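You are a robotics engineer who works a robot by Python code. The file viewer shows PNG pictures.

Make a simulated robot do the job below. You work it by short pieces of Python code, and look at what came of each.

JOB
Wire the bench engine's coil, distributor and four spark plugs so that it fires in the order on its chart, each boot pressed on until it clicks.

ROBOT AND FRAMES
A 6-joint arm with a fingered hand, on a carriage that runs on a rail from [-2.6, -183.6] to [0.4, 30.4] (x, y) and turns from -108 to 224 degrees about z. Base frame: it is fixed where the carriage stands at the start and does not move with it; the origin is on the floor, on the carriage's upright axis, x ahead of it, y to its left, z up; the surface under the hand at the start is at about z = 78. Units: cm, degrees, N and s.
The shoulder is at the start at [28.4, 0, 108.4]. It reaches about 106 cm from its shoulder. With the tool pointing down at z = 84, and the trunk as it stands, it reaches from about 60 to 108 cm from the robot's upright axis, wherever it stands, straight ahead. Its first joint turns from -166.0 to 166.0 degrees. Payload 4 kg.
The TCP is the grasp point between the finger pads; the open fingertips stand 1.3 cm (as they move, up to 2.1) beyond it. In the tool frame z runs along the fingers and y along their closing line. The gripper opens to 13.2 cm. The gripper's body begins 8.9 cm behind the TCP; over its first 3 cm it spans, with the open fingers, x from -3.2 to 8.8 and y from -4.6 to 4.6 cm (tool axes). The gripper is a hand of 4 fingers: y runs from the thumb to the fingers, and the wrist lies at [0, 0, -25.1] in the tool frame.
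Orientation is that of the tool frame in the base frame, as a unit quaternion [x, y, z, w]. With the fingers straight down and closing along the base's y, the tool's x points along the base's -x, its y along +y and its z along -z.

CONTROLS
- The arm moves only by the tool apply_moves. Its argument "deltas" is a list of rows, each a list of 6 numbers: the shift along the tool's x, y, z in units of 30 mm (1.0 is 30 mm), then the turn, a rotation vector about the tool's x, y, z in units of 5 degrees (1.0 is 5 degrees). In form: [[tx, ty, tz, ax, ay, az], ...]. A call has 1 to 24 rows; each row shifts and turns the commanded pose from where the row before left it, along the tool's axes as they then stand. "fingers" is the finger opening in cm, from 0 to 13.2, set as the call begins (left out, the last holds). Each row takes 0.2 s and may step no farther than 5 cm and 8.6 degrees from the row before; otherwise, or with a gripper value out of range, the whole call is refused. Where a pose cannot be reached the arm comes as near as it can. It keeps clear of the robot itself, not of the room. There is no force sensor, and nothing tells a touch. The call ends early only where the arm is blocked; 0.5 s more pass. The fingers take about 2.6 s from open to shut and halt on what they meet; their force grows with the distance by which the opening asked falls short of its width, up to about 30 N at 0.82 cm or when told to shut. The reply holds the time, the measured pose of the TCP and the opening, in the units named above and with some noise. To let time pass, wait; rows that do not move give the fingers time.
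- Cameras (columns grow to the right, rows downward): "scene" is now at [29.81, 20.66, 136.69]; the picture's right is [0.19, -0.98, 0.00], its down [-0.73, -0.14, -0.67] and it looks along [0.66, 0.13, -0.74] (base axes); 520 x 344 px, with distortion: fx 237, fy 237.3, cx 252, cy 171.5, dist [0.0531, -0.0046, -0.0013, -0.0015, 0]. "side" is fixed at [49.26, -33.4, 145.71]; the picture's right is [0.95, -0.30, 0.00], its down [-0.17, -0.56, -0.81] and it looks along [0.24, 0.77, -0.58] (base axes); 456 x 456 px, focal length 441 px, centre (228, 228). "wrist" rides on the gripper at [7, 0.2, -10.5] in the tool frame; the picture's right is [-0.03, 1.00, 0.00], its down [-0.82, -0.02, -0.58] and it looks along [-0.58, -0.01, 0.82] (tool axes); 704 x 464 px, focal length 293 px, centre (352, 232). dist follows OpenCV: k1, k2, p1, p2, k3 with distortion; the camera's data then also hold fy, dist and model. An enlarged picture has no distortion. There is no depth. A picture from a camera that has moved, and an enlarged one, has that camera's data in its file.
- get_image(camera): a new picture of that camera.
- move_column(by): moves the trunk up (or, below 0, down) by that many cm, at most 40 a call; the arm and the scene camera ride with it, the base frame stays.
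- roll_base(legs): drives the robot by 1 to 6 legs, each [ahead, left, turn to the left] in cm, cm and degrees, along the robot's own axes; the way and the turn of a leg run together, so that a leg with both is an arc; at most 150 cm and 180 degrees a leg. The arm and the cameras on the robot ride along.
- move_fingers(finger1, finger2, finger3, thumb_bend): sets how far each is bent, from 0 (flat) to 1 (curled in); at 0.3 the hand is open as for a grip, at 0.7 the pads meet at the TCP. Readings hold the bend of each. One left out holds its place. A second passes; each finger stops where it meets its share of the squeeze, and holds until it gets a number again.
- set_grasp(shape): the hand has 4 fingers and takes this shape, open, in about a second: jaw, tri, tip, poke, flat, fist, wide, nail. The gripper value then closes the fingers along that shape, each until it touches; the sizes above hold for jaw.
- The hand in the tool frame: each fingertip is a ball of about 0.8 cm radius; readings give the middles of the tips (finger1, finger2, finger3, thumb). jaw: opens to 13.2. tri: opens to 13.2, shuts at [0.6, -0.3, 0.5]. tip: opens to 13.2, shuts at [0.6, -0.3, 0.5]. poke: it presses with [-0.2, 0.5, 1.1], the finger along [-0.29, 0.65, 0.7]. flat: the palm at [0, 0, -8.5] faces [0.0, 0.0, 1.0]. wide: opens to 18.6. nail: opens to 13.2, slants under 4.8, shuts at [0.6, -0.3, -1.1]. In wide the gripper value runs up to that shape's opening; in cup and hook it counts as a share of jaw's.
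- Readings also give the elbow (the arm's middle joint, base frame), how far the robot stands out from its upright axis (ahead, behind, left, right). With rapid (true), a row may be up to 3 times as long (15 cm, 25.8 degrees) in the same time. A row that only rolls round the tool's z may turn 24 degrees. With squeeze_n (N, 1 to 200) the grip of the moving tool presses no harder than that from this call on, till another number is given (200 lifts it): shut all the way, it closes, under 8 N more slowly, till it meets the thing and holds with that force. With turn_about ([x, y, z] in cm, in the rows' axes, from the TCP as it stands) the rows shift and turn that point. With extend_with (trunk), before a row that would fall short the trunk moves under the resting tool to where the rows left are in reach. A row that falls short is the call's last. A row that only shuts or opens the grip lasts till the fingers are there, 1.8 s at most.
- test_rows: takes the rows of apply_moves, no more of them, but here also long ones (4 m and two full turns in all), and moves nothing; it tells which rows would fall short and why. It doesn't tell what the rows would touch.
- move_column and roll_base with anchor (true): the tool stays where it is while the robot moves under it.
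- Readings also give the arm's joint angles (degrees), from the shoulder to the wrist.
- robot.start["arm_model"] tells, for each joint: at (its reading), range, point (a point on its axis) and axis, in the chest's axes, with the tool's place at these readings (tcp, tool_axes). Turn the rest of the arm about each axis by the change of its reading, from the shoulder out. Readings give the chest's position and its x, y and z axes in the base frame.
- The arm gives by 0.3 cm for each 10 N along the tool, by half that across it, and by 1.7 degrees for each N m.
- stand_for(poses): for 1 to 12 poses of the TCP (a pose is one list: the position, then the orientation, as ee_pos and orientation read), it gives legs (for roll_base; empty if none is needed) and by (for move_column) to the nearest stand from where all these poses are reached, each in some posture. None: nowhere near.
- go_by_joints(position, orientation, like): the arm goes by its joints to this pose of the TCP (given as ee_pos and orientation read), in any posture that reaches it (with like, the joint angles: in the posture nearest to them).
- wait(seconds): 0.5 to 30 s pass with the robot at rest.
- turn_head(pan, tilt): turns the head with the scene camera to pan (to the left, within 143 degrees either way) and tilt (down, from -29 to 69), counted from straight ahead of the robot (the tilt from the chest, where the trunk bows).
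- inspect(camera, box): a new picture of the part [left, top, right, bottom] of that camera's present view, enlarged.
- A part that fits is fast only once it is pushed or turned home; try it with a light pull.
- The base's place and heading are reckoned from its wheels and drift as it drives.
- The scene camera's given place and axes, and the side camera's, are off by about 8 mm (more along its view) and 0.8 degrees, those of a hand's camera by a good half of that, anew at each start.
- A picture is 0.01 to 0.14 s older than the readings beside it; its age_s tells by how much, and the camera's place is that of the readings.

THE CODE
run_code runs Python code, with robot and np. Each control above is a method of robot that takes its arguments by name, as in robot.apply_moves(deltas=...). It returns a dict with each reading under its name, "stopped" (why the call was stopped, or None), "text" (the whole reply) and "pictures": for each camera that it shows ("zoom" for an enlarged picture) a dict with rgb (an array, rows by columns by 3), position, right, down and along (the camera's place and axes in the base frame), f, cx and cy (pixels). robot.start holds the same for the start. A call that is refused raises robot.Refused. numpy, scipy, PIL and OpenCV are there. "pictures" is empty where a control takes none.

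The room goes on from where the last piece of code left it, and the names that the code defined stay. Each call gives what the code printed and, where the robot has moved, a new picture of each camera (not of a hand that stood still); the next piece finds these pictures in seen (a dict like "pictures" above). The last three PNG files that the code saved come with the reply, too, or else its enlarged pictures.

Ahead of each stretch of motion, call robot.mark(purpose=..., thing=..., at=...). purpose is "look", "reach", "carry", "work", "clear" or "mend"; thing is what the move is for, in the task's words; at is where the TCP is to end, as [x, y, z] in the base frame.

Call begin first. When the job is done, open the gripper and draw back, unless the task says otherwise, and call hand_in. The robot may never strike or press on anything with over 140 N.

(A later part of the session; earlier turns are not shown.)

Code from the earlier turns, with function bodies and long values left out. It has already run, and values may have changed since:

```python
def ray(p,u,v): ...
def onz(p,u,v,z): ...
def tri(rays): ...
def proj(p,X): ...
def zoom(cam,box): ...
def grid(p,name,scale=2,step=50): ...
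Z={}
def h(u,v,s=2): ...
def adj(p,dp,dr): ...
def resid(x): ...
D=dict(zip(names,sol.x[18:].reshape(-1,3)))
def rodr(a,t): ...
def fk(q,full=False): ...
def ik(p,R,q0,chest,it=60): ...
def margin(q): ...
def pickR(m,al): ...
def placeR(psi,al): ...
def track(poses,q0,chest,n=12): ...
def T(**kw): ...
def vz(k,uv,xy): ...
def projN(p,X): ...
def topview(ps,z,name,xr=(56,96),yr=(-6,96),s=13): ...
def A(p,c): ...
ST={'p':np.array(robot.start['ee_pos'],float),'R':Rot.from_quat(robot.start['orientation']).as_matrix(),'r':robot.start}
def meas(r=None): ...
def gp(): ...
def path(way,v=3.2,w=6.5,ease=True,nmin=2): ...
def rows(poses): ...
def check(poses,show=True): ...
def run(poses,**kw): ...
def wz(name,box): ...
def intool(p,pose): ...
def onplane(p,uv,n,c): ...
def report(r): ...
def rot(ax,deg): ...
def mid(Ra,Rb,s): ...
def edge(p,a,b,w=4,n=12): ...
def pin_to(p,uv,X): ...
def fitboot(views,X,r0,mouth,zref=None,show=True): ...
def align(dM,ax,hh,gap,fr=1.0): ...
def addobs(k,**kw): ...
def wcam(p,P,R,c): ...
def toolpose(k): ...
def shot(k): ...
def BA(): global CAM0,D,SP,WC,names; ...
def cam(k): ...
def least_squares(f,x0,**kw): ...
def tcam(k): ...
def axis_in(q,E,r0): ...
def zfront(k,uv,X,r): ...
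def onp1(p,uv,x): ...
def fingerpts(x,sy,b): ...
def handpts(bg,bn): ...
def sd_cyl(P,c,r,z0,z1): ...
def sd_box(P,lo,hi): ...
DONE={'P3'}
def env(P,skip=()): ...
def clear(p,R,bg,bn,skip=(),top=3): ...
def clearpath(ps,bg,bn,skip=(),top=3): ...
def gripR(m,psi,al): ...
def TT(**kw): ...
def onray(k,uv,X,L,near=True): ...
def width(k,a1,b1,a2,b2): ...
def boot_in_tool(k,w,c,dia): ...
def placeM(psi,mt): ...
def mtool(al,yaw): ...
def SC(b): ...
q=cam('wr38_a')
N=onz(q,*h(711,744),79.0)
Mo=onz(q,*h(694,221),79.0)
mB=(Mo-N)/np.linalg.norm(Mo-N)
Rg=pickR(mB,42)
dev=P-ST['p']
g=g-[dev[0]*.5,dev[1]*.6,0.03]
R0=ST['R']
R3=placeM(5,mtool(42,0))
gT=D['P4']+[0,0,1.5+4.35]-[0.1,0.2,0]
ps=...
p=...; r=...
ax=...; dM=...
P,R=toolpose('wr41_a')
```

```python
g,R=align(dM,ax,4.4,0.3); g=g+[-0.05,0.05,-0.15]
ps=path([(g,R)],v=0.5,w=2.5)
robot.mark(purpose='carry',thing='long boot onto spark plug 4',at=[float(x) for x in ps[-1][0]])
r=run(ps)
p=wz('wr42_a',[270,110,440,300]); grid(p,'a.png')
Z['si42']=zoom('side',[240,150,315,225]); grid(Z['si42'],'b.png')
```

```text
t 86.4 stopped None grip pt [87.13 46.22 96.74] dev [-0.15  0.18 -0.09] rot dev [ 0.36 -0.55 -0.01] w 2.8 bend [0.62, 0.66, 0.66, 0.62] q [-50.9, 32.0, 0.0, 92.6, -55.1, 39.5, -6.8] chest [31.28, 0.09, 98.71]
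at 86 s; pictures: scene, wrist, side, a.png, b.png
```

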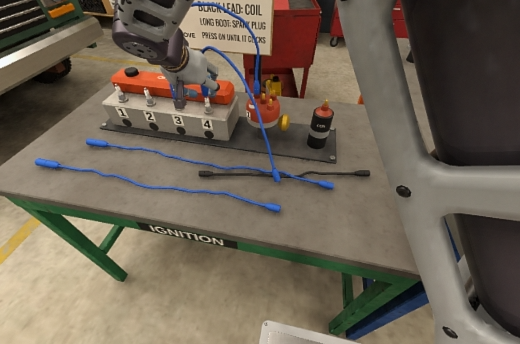

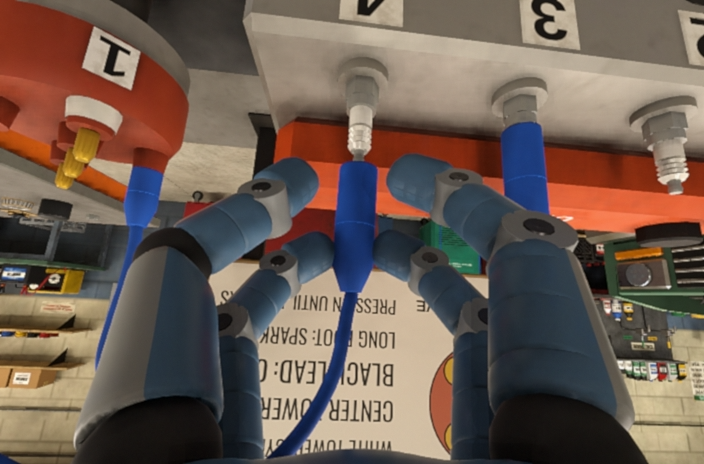

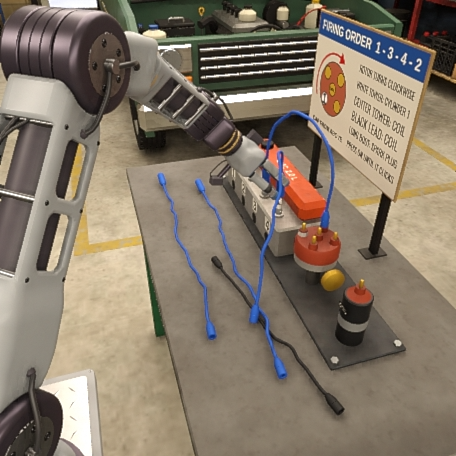

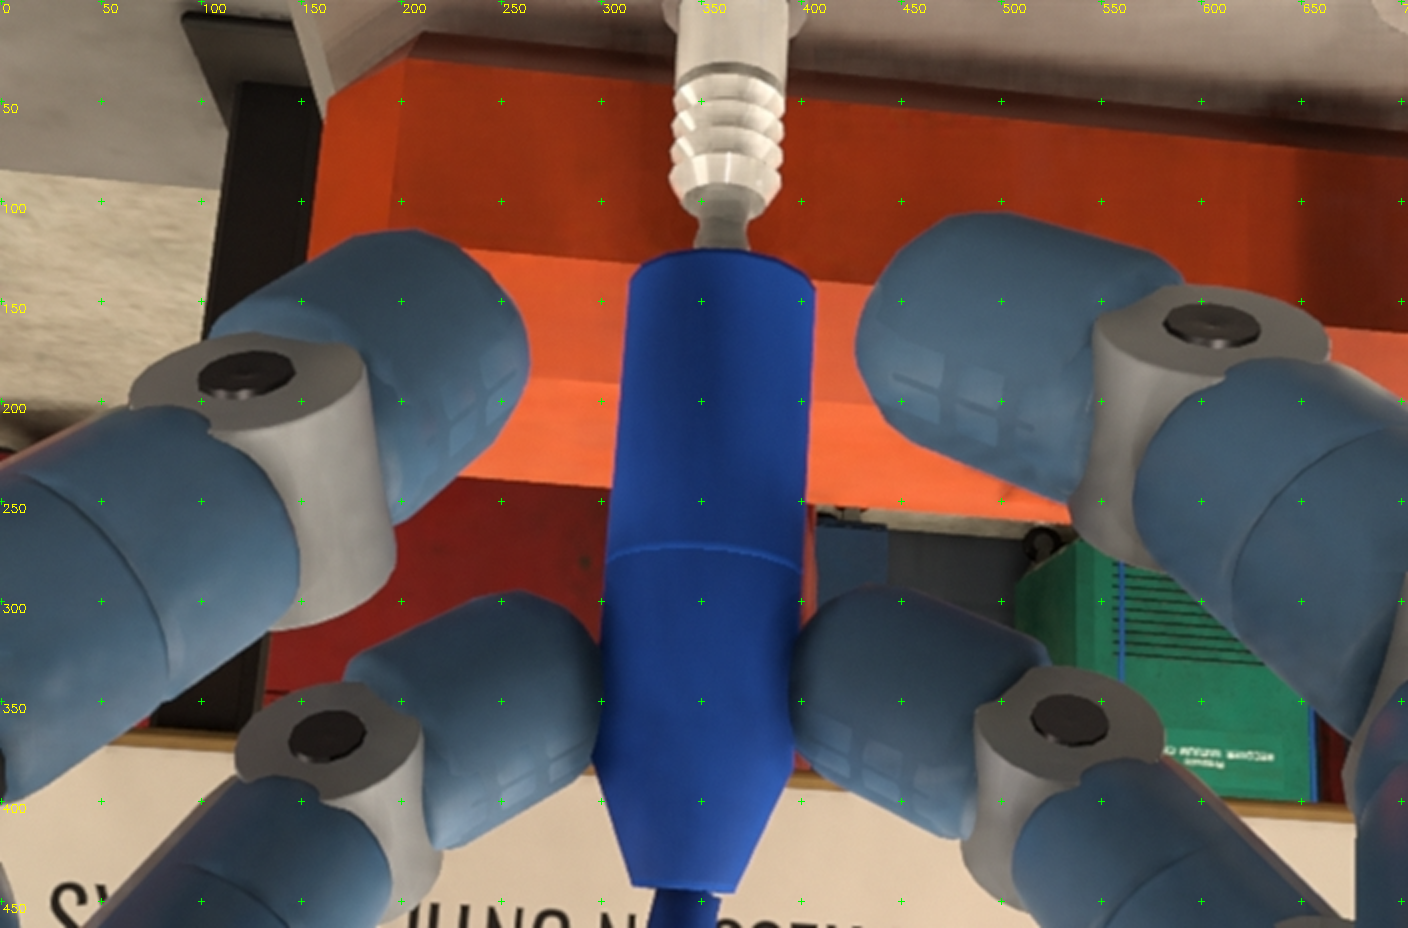

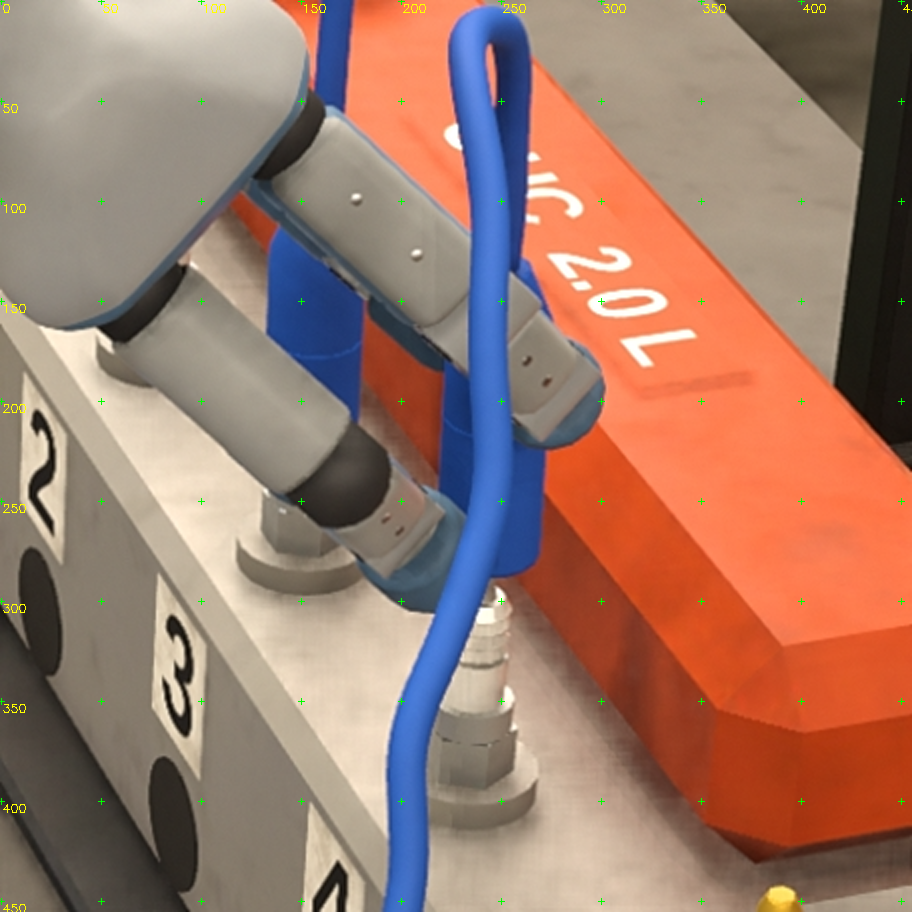

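```python
ps=path([(gp()+[-0.04,0,-0.6],ST['R']),(gp()+[-0.02,0,-4.2],ST['R'])],v=0.55,ease=False)
robot.mark(purpose='work',thing='press the long boot onto spark plug 4',at=[float(x) for x in ps[-1][0]])
r=run(ps); print(r['fingertips'])
p=wz('wr43_a',[270,110,440,300]); grid(p,'a.png')
Z['si43']=zoom('side',[240,150,315,225]); grid(Z['si43'],'b.png')
```

```text
t 88.3 stopped None grip pt [87.19 46.25 93.13] dev [-0.07  0.21  0.49] rot dev [ 0.49 -0.9   0.05] w 2.8 bend [0.62, 0.68, 0.66, 0.62] q [-51.0, 34.6, 0.0, 94.4, -60.6, 37.1, 0.0] chest [31.25, 0.08, 98.73]
[[1.85, 2.18, 0.52], [-1.75, 1.35, 0.3], [-1.87, -1.46, 0.38], [1.8, -2.08, 0.49]]
at 88 s; pictures: scene, wrist, side, a.png, b.png
```

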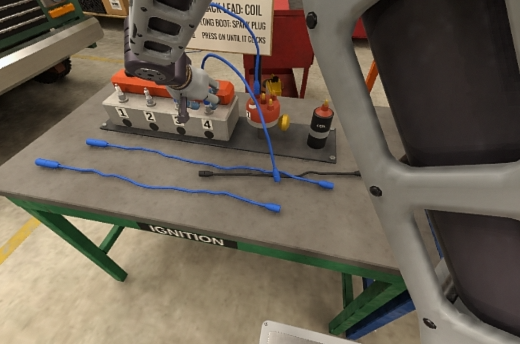

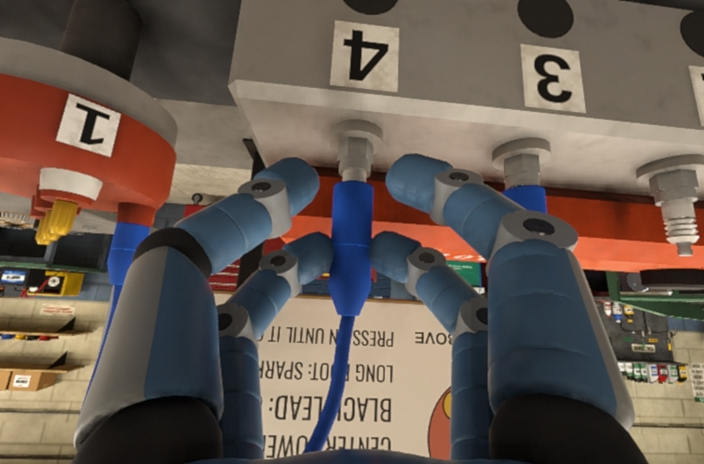

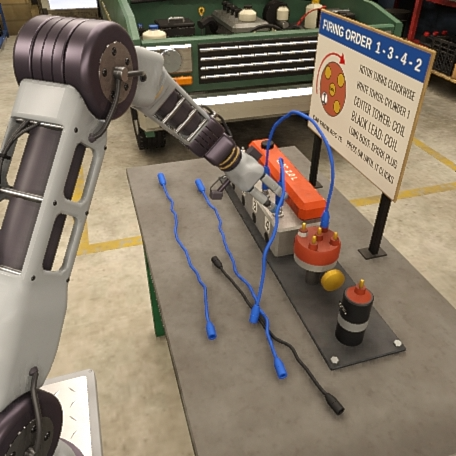

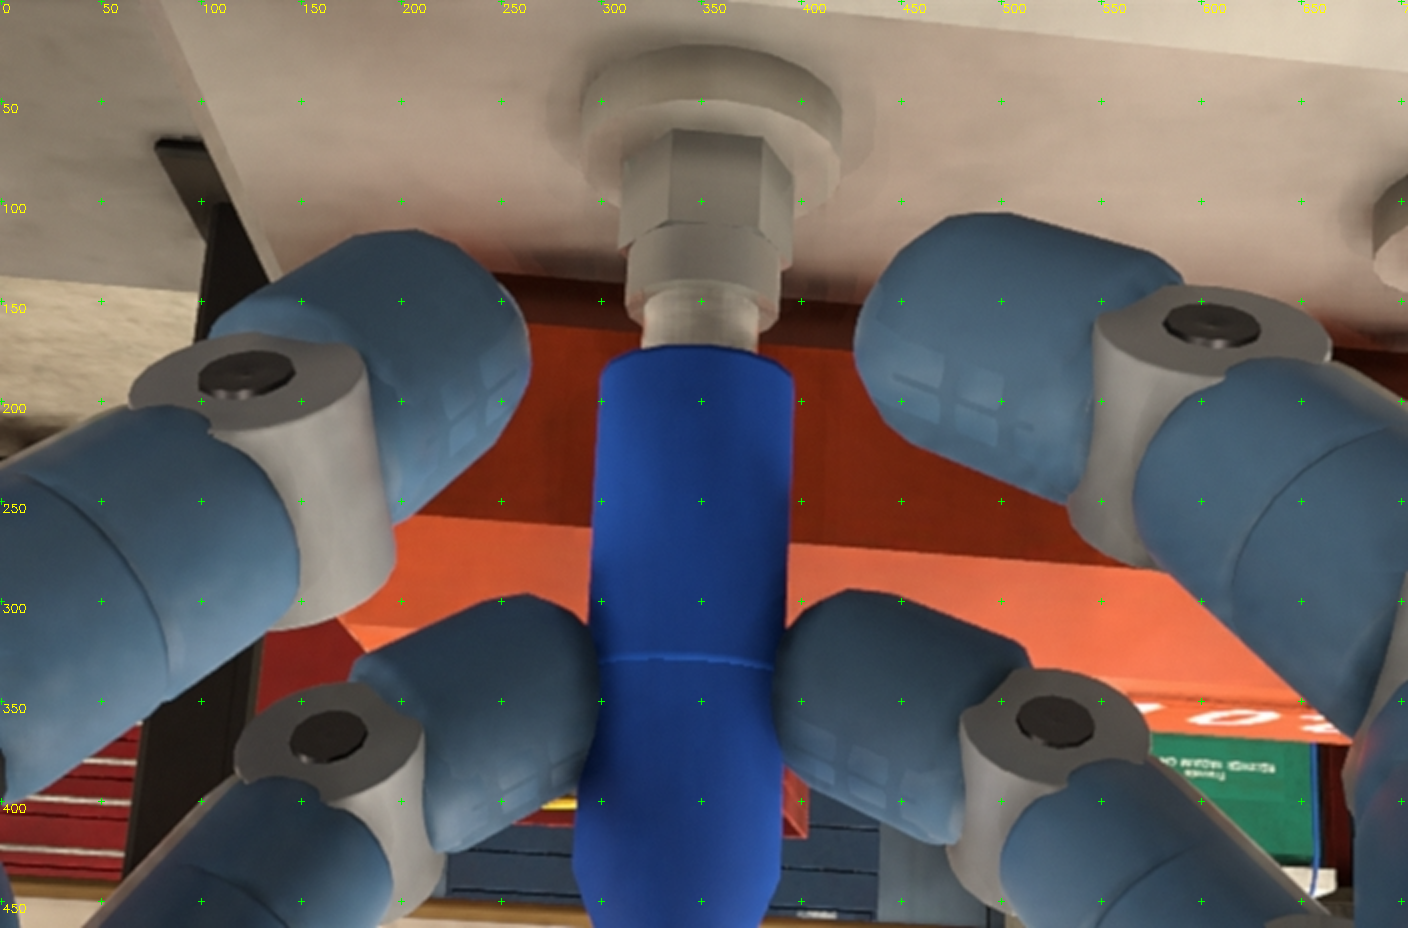

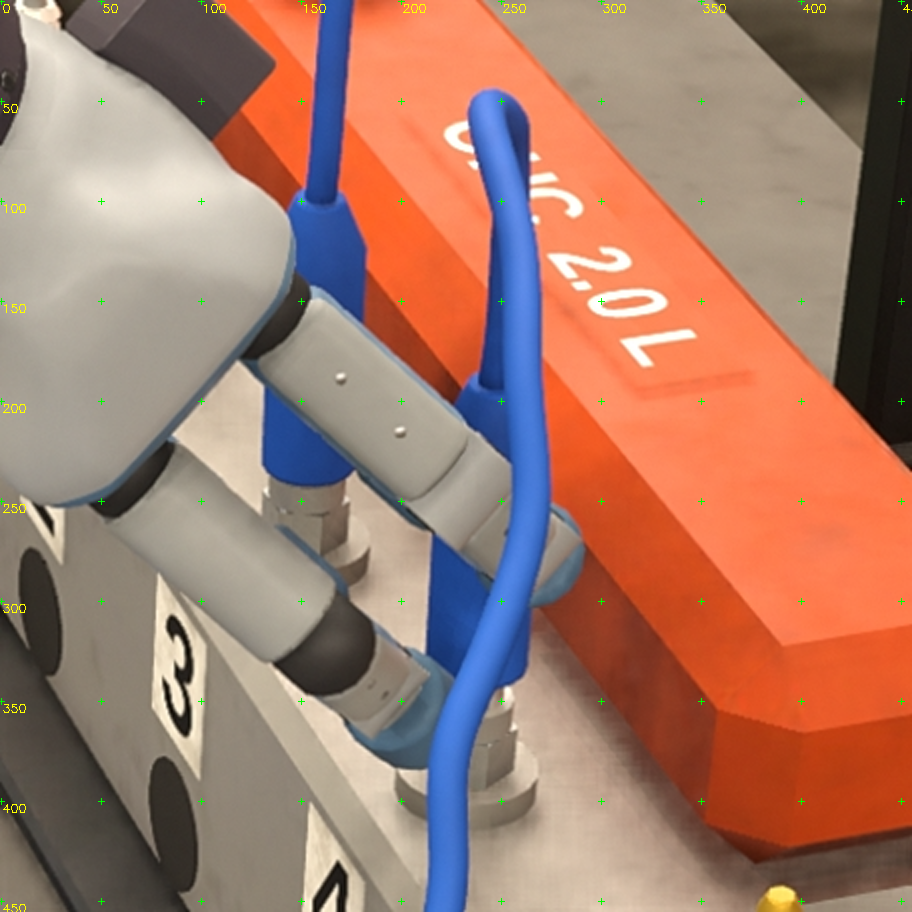

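```python
r=robot.move_fingers(finger2=0.62,finger3=0.62); report(r)
R=ST['R']; g=D['P4']+[0,0,3.5]+0.28*R[:,2]*[1,1,0]-[-0.03,0.13,-0.1]
ps=path([(g,R)],v=1.0,ease=False); r=run(ps)
r=robot.move_fingers(finger2=0.85,finger3=0.85); report(r); print(r['fingertips'])
p=wz('wr44_a',[270,90,440,280]); grid(p,'a.png')
ps=path([(gp()+[0.0,0.0,-2.3],ST['R'])],v=0.35,ease=False)
r=run(ps); print(r['fingertips'])
p=wz('wr45_a',[270,90,440,280]); grid(p,'b.png')
Z['si45']=zoom('side',[240,150,315,225]); grid(Z['si45'],'c.png')
```

```text
t 89.5 stopped None grip pt [87.21 46.23 92.62] dev [-0.06  0.18 -0.01] rot dev [ 0.31 -0.29  0.09] w 2.8 bend [0.62, 0.62, 0.62, 0.62] q [-50.8, 35.0, 0.0, 94.4, -60.2, 36.9, -0.3] chest [31.28, 0.09, 98.71]
t 90.9 stopped None grip pt [87.41 46.25 95.78] dev [-0.08  0.22  0.  ] rot dev [ 0.31 -0.29  0.09] w 2.8 bend [0.62, 0.62, 0.62, 0.62] q [-50.7, 32.9, 0.0, 92.6, -56.0, 38.9, -5.8] chest [31.28, 0.09, 98.71]
t 91.9 stopped None grip pt [87.41 46.23 95.73] dev [-0.07  0.21 -0.05] rot dev [ 0.35 -0.44 -0.01] w 2.8 bend [0.62, 0.69, 0.69, 0.62] q [-50.7, 32.9, 0.0, 92.6, -56.0, 38.8, -5.7] chest [31.29, 0.09, 98.71]
[[1.85, 2.18, 0.52], [-1.8, 1.22, 0.31], [-1.77, -1.11, 0.3], [1.8, -2.08, 0.49]]
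t 93.6 stopped None grip pt [87.61 46.18 94.67] dev [0.14 0.16 1.17] rot dev [ 0.5  -1.16  0.06] w 2.8 bend [0.62, 0.7, 0.69, 0.62] q [-50.8, 33.7, 0.0, 93.6, -59.1, 37.7, -2.3] chest [31.16, -0.09, 98.55]
[[1.85, 2.18, 0.52], [-1.89, 1.08, 0.18], [-1.78, -1.21, 0.24], [1.8, -2.08, 0.49]]
at 94 s; pictures: scene, wrist, side, a.png, b.png, c.png
```

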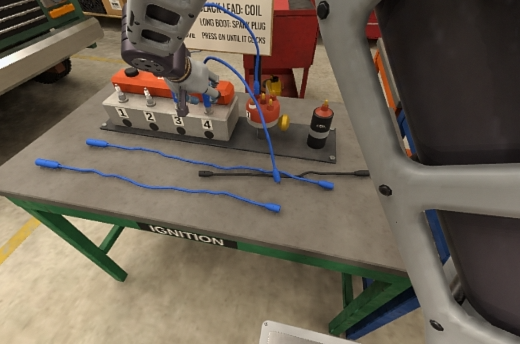

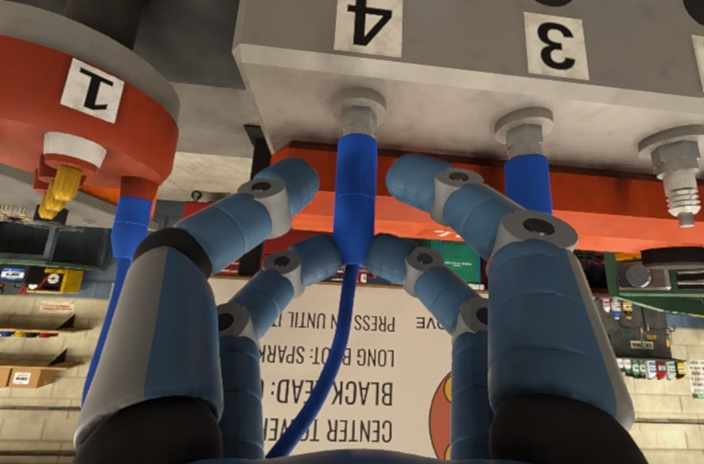

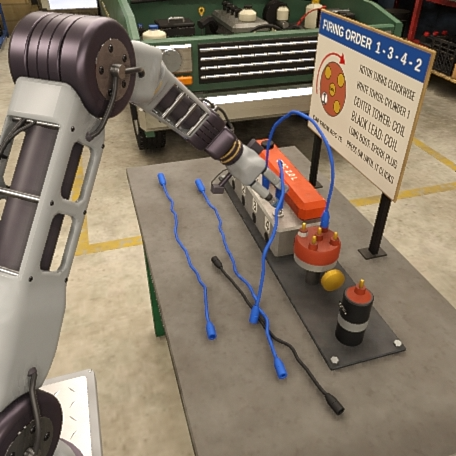

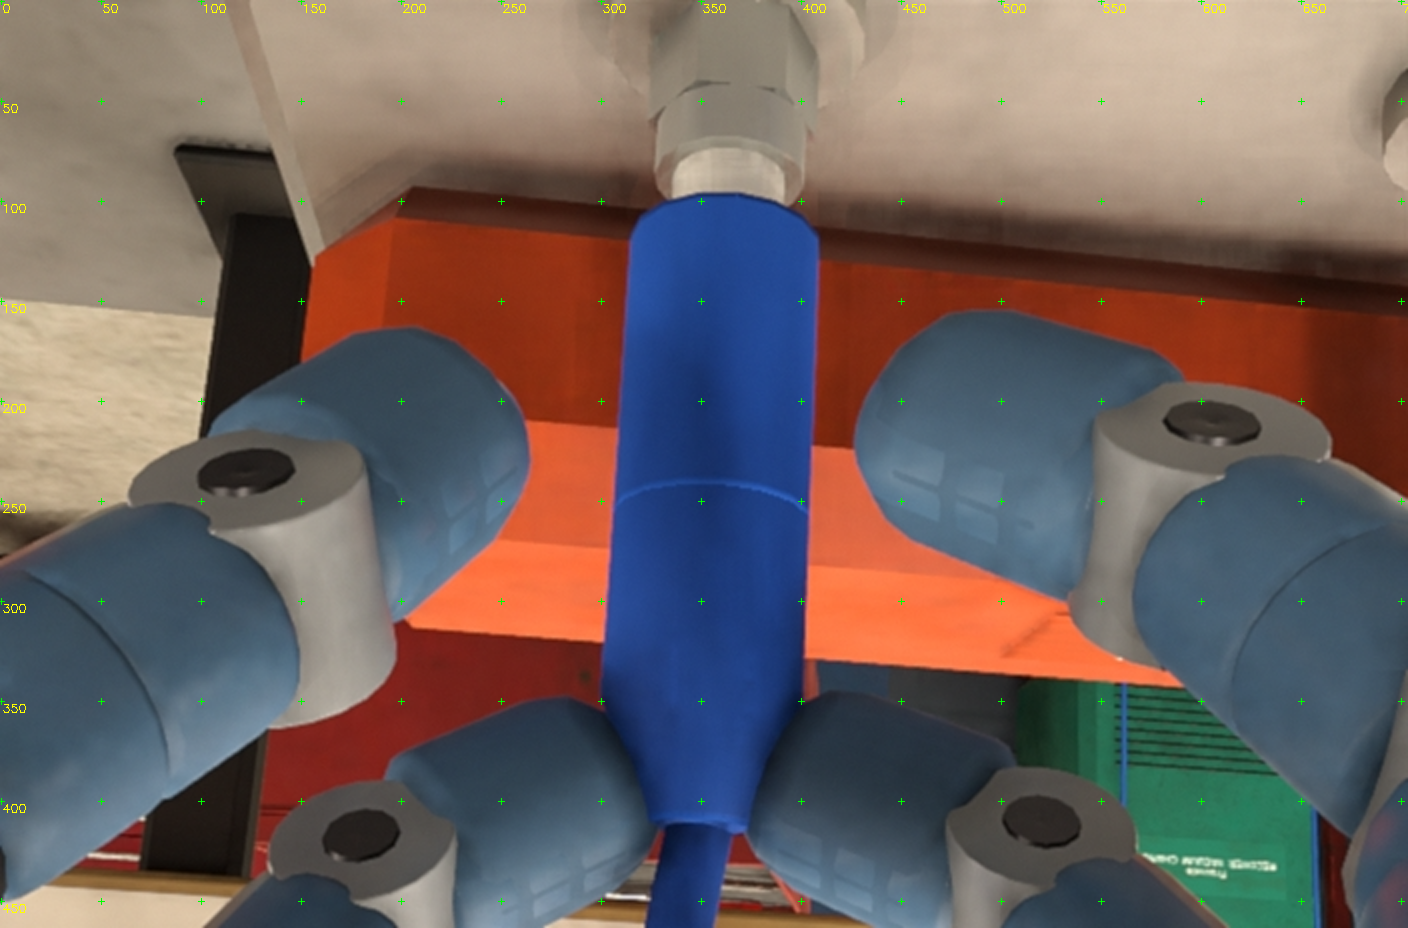

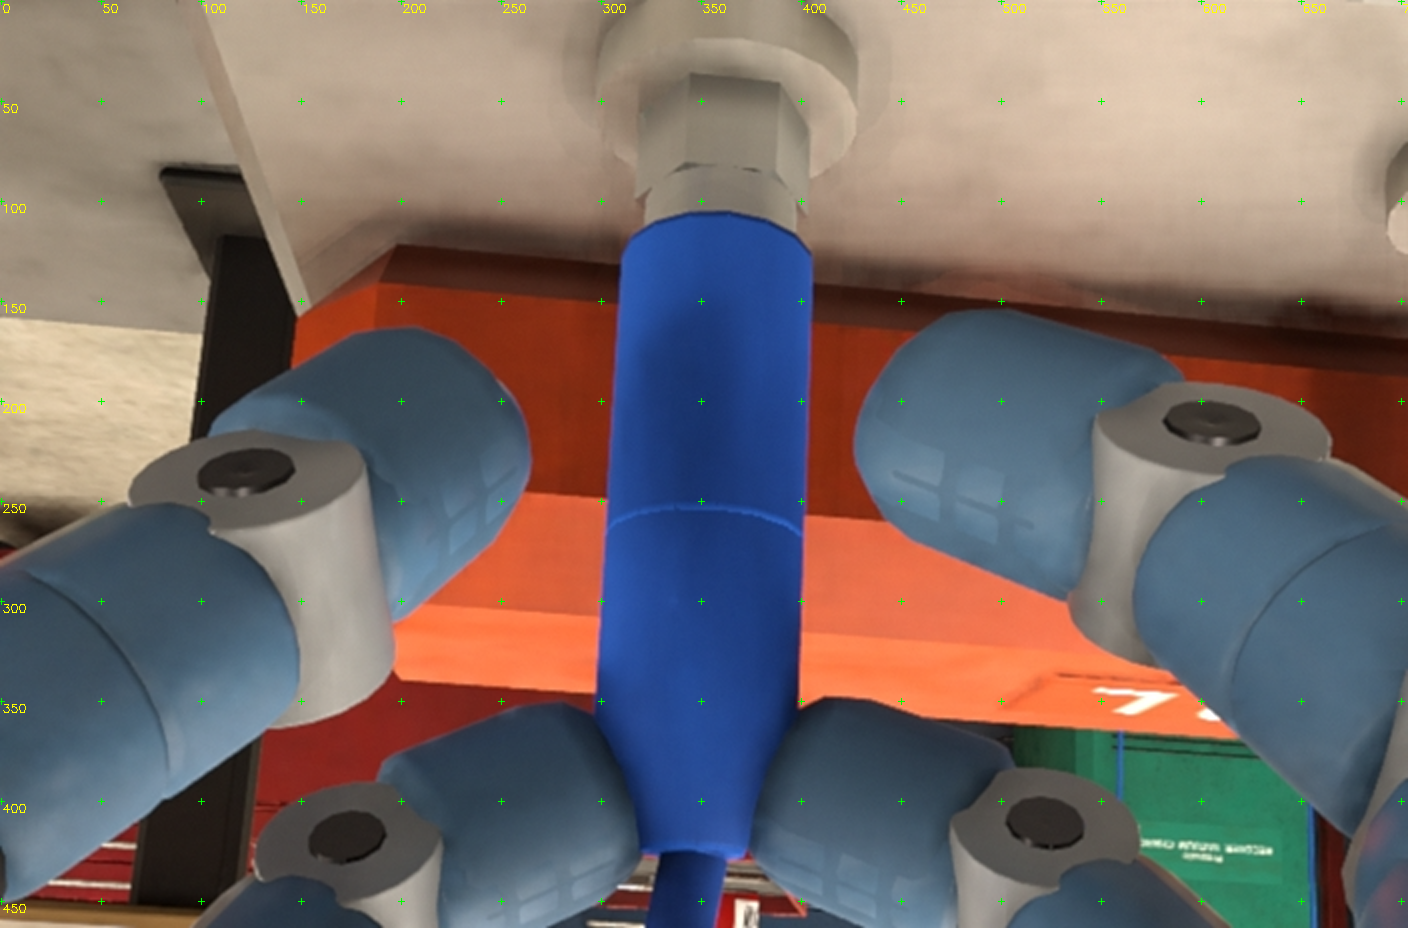

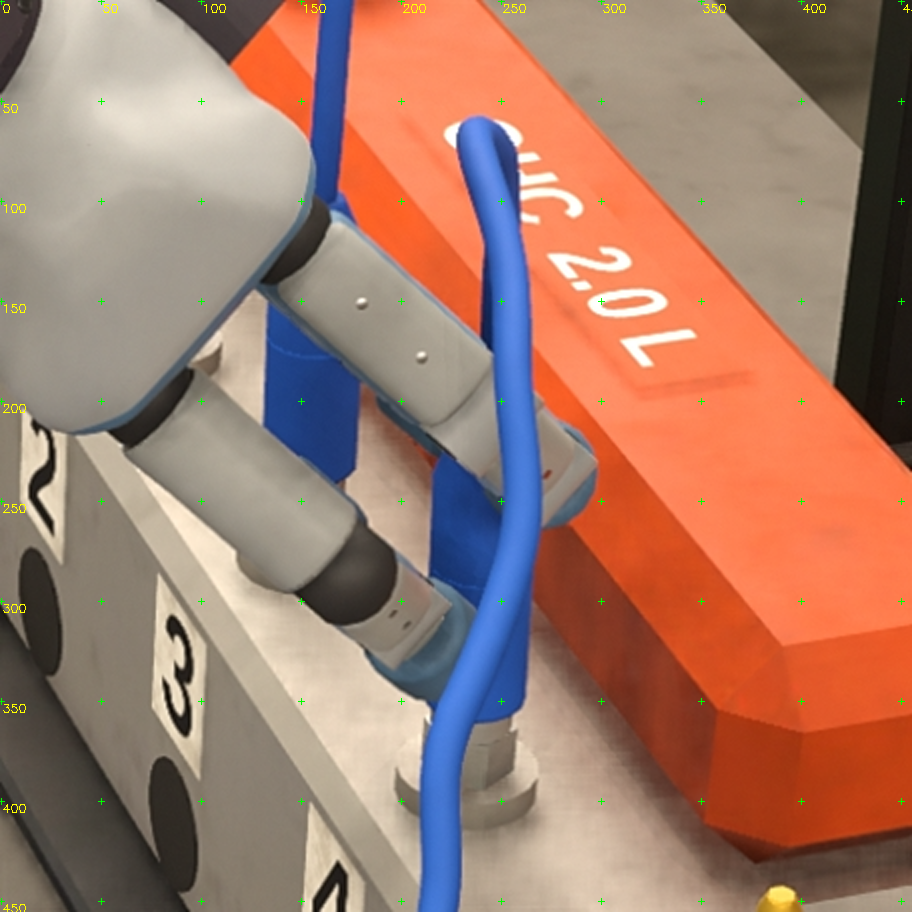

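```python
ps=path([(gp()+[-0.05,0,1.75],ST['R'])],v=0.45,ease=False)
robot.mark(purpose='work',thing='light pull on the boot of spark plug 4',at=[float(x) for x in ps[-1][0]])
r=run(ps); print(r['fingertips'])
p=wz('wr46_a',[320,80,580,220]); grid(p,'a.png')
Z['si46']=zoom('side',[235,275,285,325]); grid(Z['si46'],'b.png')
Z['sc46']=zoom('scene',[250,155,310,195]); grid(Z['sc46'],'c.png')
```

```text
t 94.7 stopped None grip pt [87.38 46.25 94.98] dev [-0.06  0.22 -0.24] rot dev [ 0.04 -0.09  0.11] w 2.8 bend [0.62, 0.69, 0.69, 0.62] q [-50.7, 33.4, 0.0, 92.7, -56.2, 38.7, -5.4] chest [31.32, 0.12, 98.51]
[[1.85, 2.18, 0.52], [-1.89, 1.08, 0.18], [-1.78, -1.21, 0.24], [1.8, -2.08, 0.49]]
at 95 s; pictures: scene, wrist, side, a.png, b.png, c.png
```

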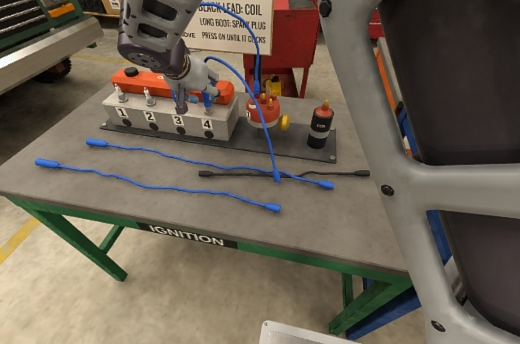

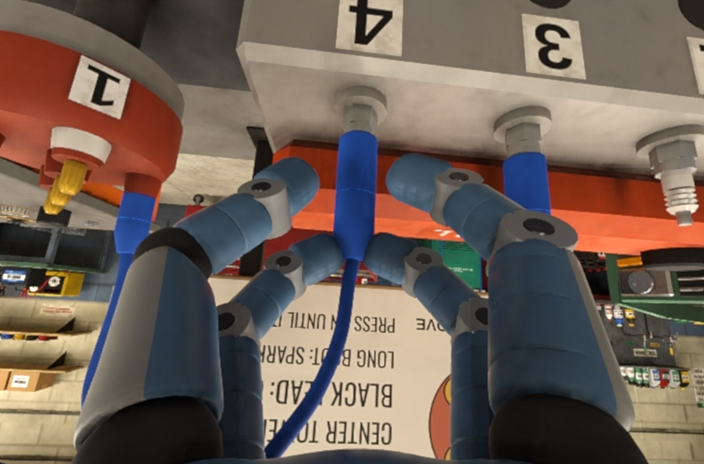

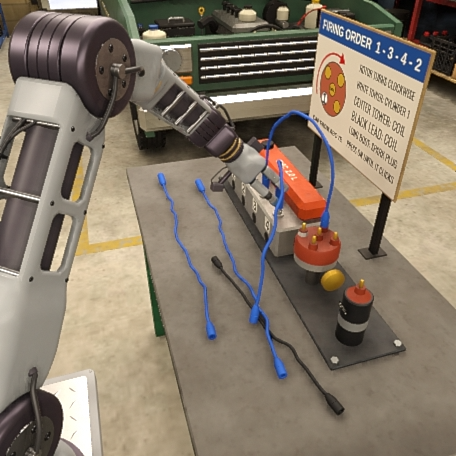

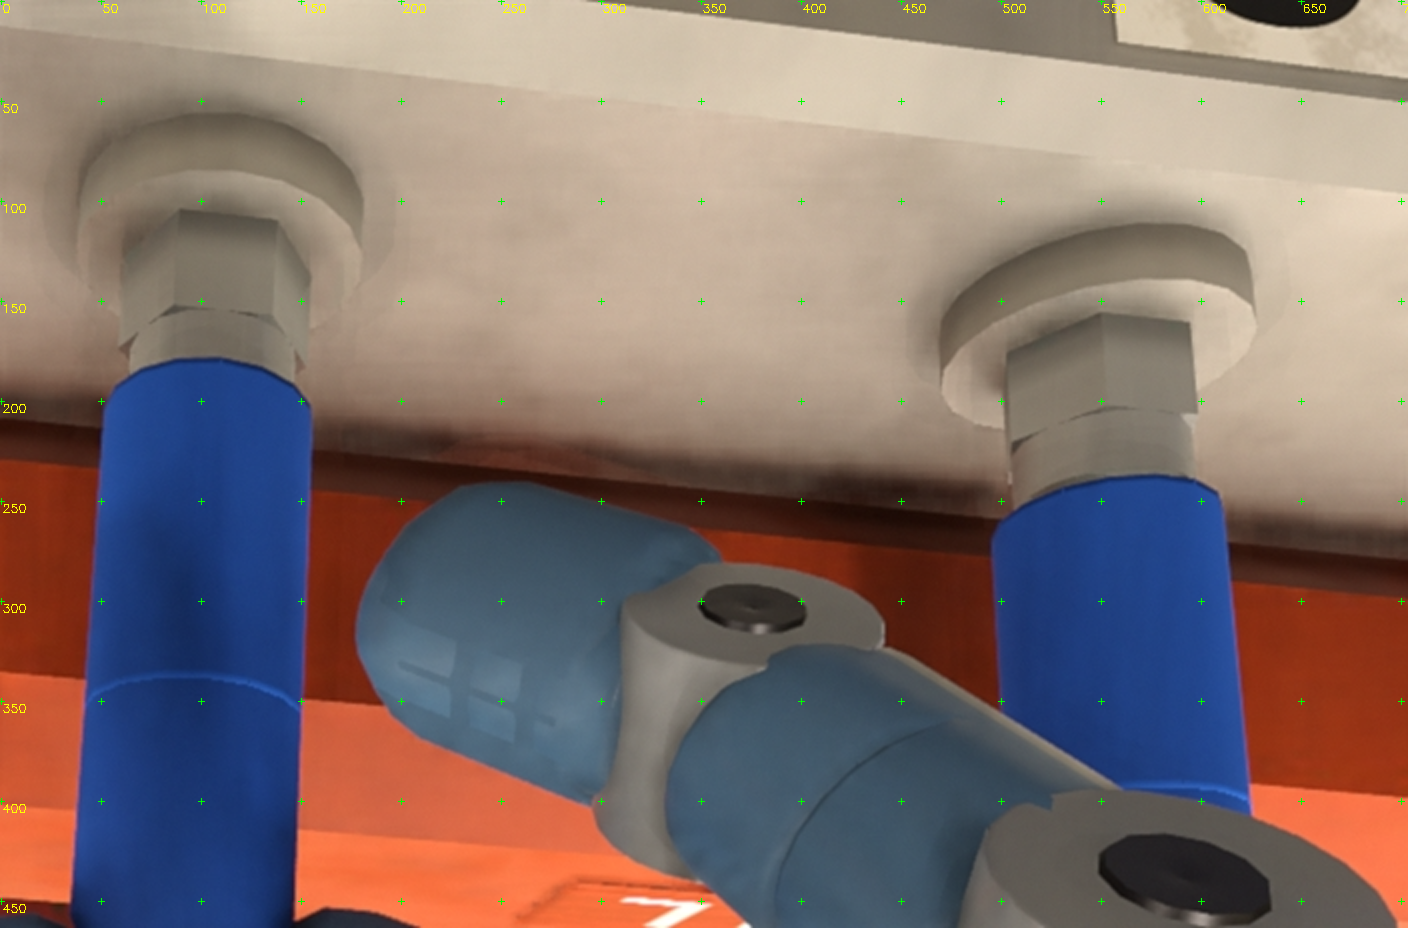

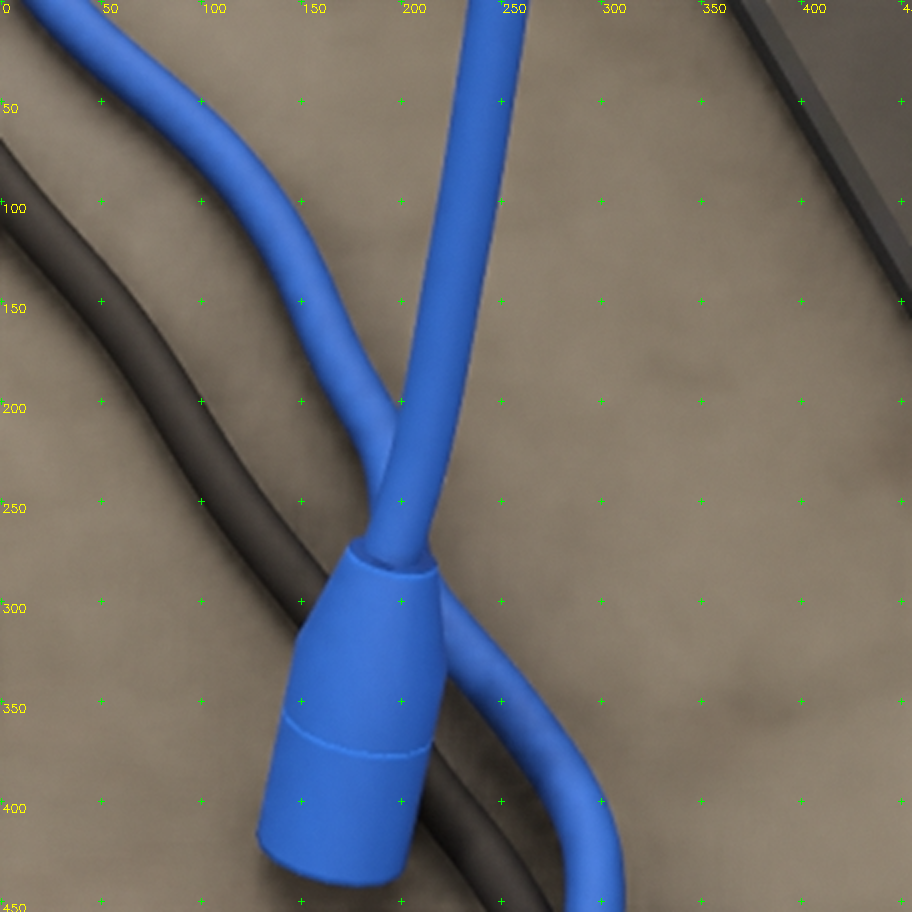

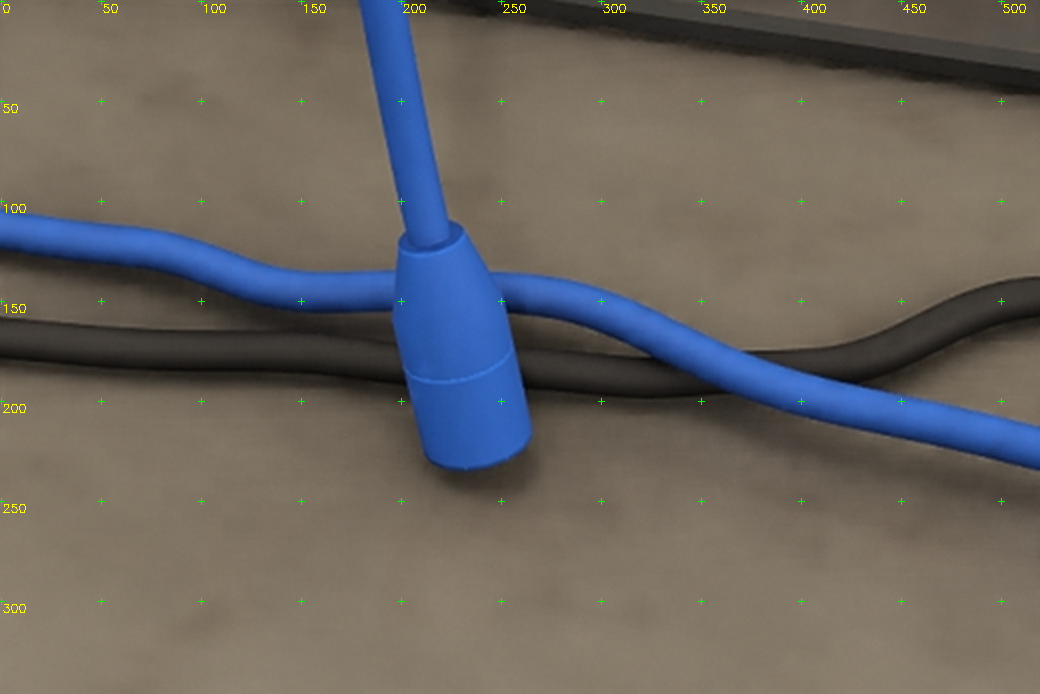

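```python
DONE.add('P4')
robot.mark(purpose='mend',thing='boot on spark plug 3, still 2 mm high',at=[87.5,55.,94.])
r=robot.move_fingers(finger2=0.62,finger3=0.62); report(r)
R0=ST['R']; R=placeR(8,46); g=D['P3']+[0,0,3.0]+0.25*R[:,2]*[1,1,0]-[-0.06,0.18,-0.05]
ps=path([(gp()+[-3.2,0,0.6],R0),(g+[-4.6,-4.8,0.8],mid(R0,R,.5)),(g+[-3.0,-0.45,0.5],R),(g,R)],v=1.8)
check(ps); print(clearpath(ps,.62,.62))
r=run(ps)
p=wz('wr47_a',[270,90,440,280]); grid(p,'a.png')
Z['si47']=zoom('side',[235,150,295,210]); grid(Z['si47'],'b.png')
```

```text
t 95.8 stopped None grip pt [87.31 46.31 95.24] dev [-0.13  0.28  0.02] rot dev [-0.06 -0.2   0.07] w 2.8 bend [0.62, 0.62, 0.62, 0.62] q [-50.8, 33.3, 0.0, 92.7, -56.2, 38.8, -5.5] chest [31.3, 0.12, 98.53]
n 11 end q [-54.  40.  82. -54.  38.  -5.] err 0.0 max dq 3.1 margin 50.0 min|J5| 38.0
[((0.04, 10), ('grip', 'P3')), ((0.22, 0), ('grip', 'P4')), ((0.74, 10), ('grip', 'P3c'))]
t 98.4 stopped None grip pt [87.51 55.08 95.06] dev [-0.1   0.11 -0.16] rot dev [ 0.24 -0.16  0.01] w 2.8 bend [0.62, 0.62, 0.62, 0.62] q [-54.6, 39.7, 0.0, 81.9, -54.6, 38.3, -4.8] chest [31.31, 0.12, 98.53]
at 98 s; pictures: scene, wrist, side, a.png, b.png
```

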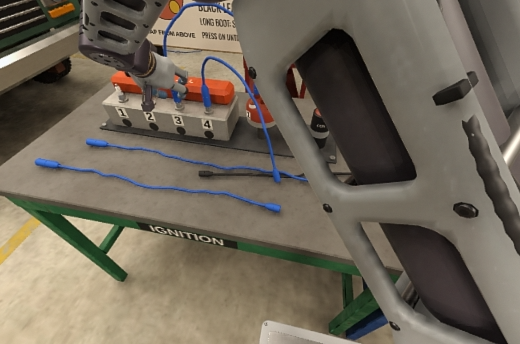

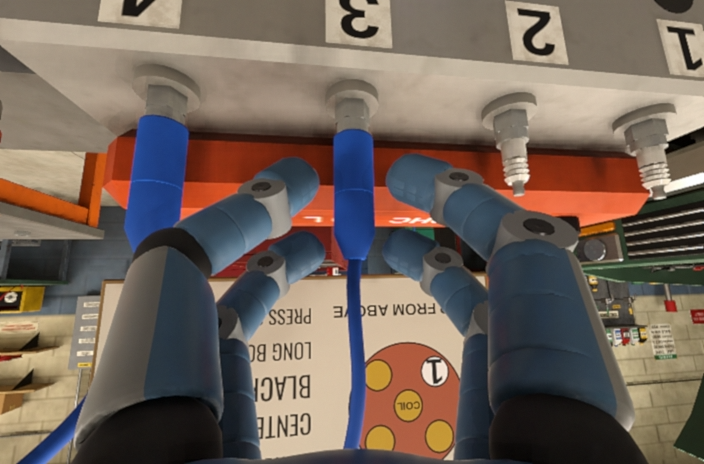

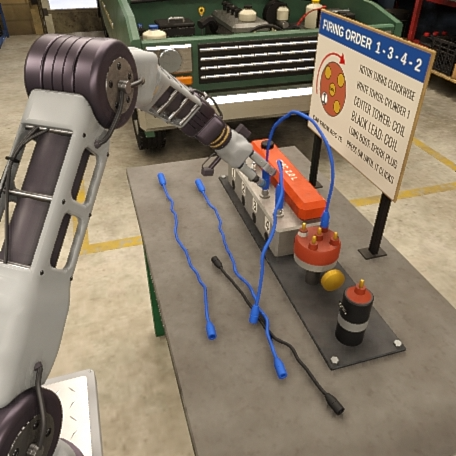

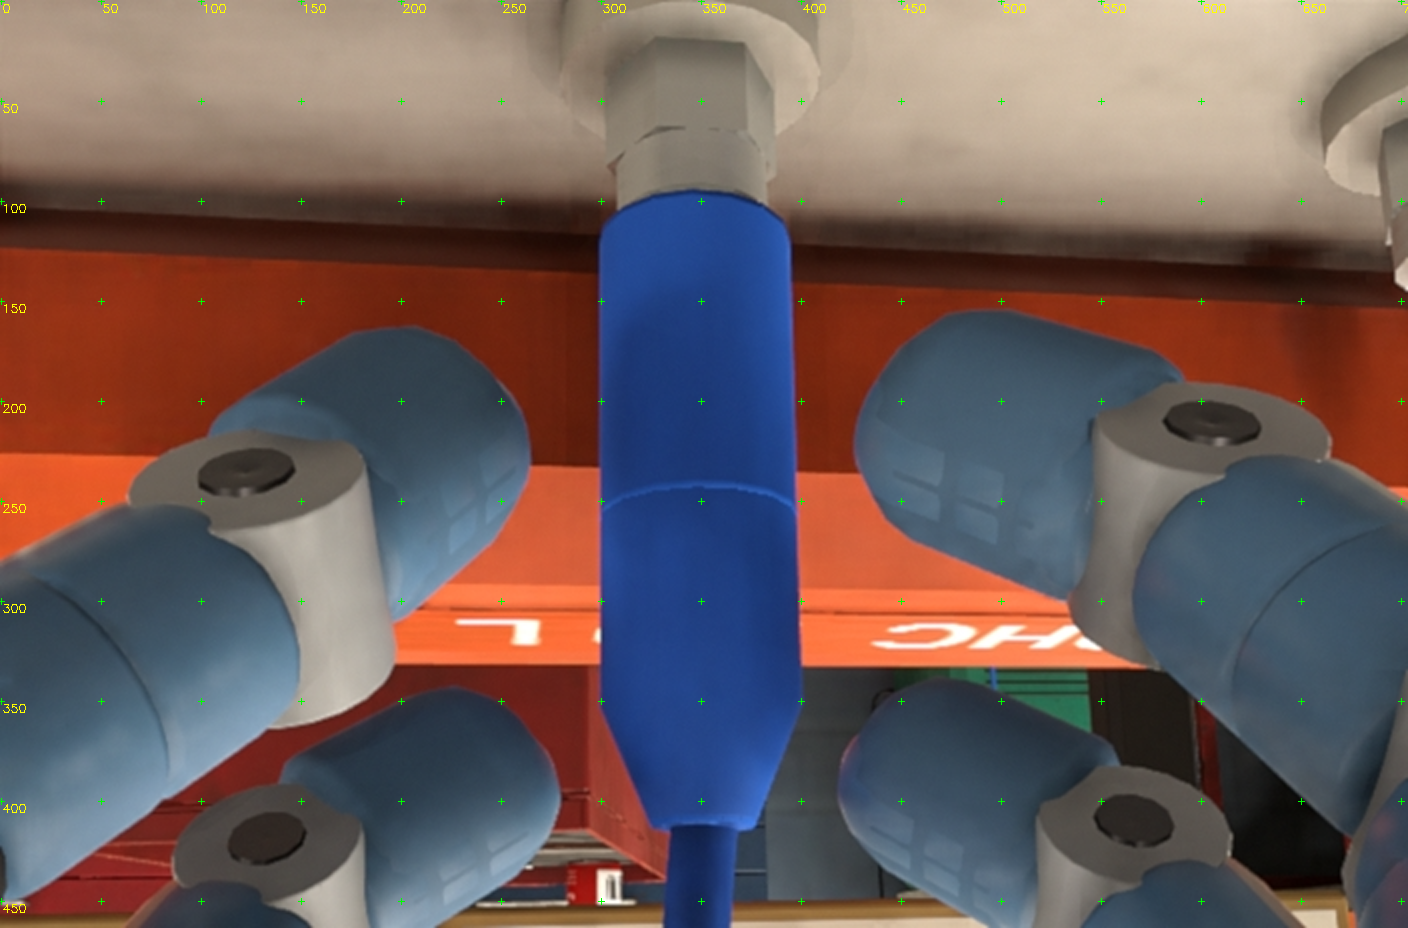

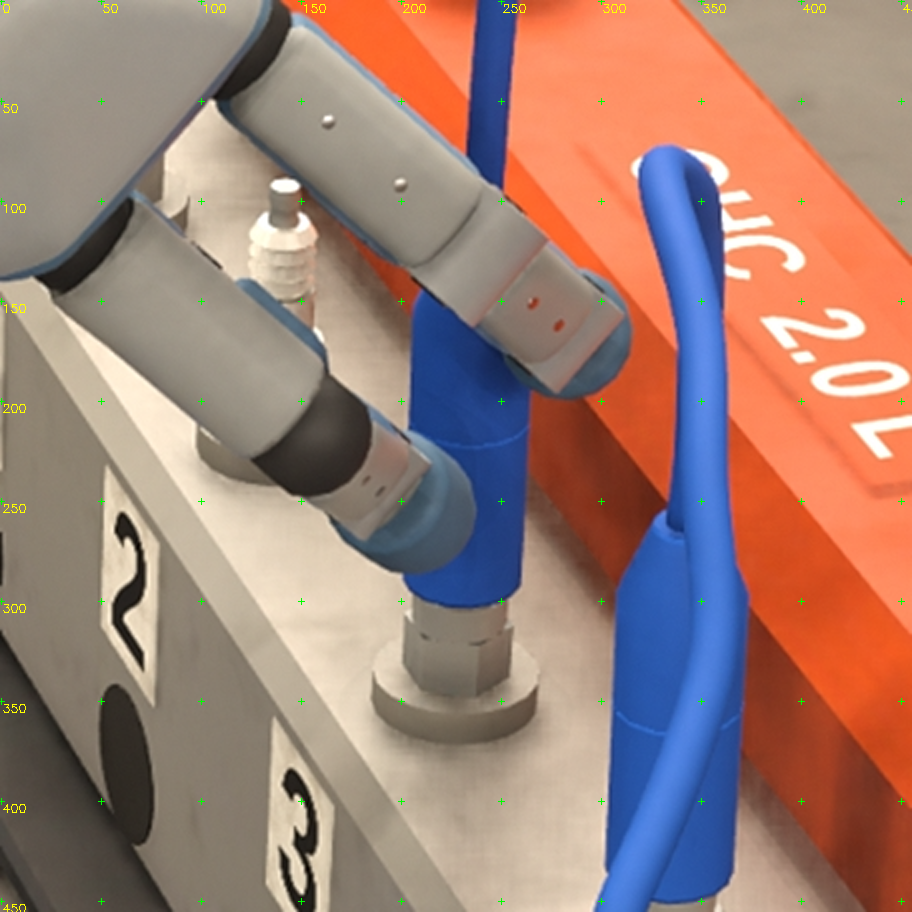

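```python
r=robot.move_fingers(finger2=0.85,finger3=0.85); report(r); print(r['fingertips'])
ps=path([(gp()+[0.0,0.0,-1.75],ST['R'])],v=0.35,ease=False)
robot.mark(purpose='work',thing='press the boot home on spark plug 3',at=[float(x) for x in ps[-1][0]])
r=run(ps); print(r['fingertips'])
p=wz('wr48_a',[270,90,440,280]); grid(p,'a.png')
Z['si48']=zoom('side',[235,150,295,210]); grid(Z['si48'],'b.png')
```

```text
t 99.2 stopped None grip pt [87.53 55.   95.27] dev [-0.08  0.04  0.05] rot dev [ 0.35 -0.15  0.05] w 2.8 bend [0.62, 0.69, 0.69, 0.62] q [-54.5, 39.8, 0.0, 81.8, -54.6, 38.3, -4.9] chest [31.31, 0.12, 98.53]
[[1.85, 2.18, 0.52], [-1.88, 1.2, 0.24], [-1.82, -1.09, 0.24], [1.8, -2.08, 0.49]]
t 100.4 stopped None grip pt [87.53 55.21 94.69] dev [-0.07  0.25  1.2 ] rot dev [ 0.77 -1.    0.08] w 2.8 bend [0.62, 0.7, 0.7, 0.62] q [-54.6, 40.1, 0.0, 82.6, -57.2, 37.4, -2.1] chest [31.09, -0.16, 98.58]
[[1.85, 2.18, 0.52], [-1.84, 1.23, 0.13], [-1.78, -1.13, 0.09], [1.8, -2.08, 0.49]]
at 101 s; pictures: scene, wrist, side, a.png, b.png
```

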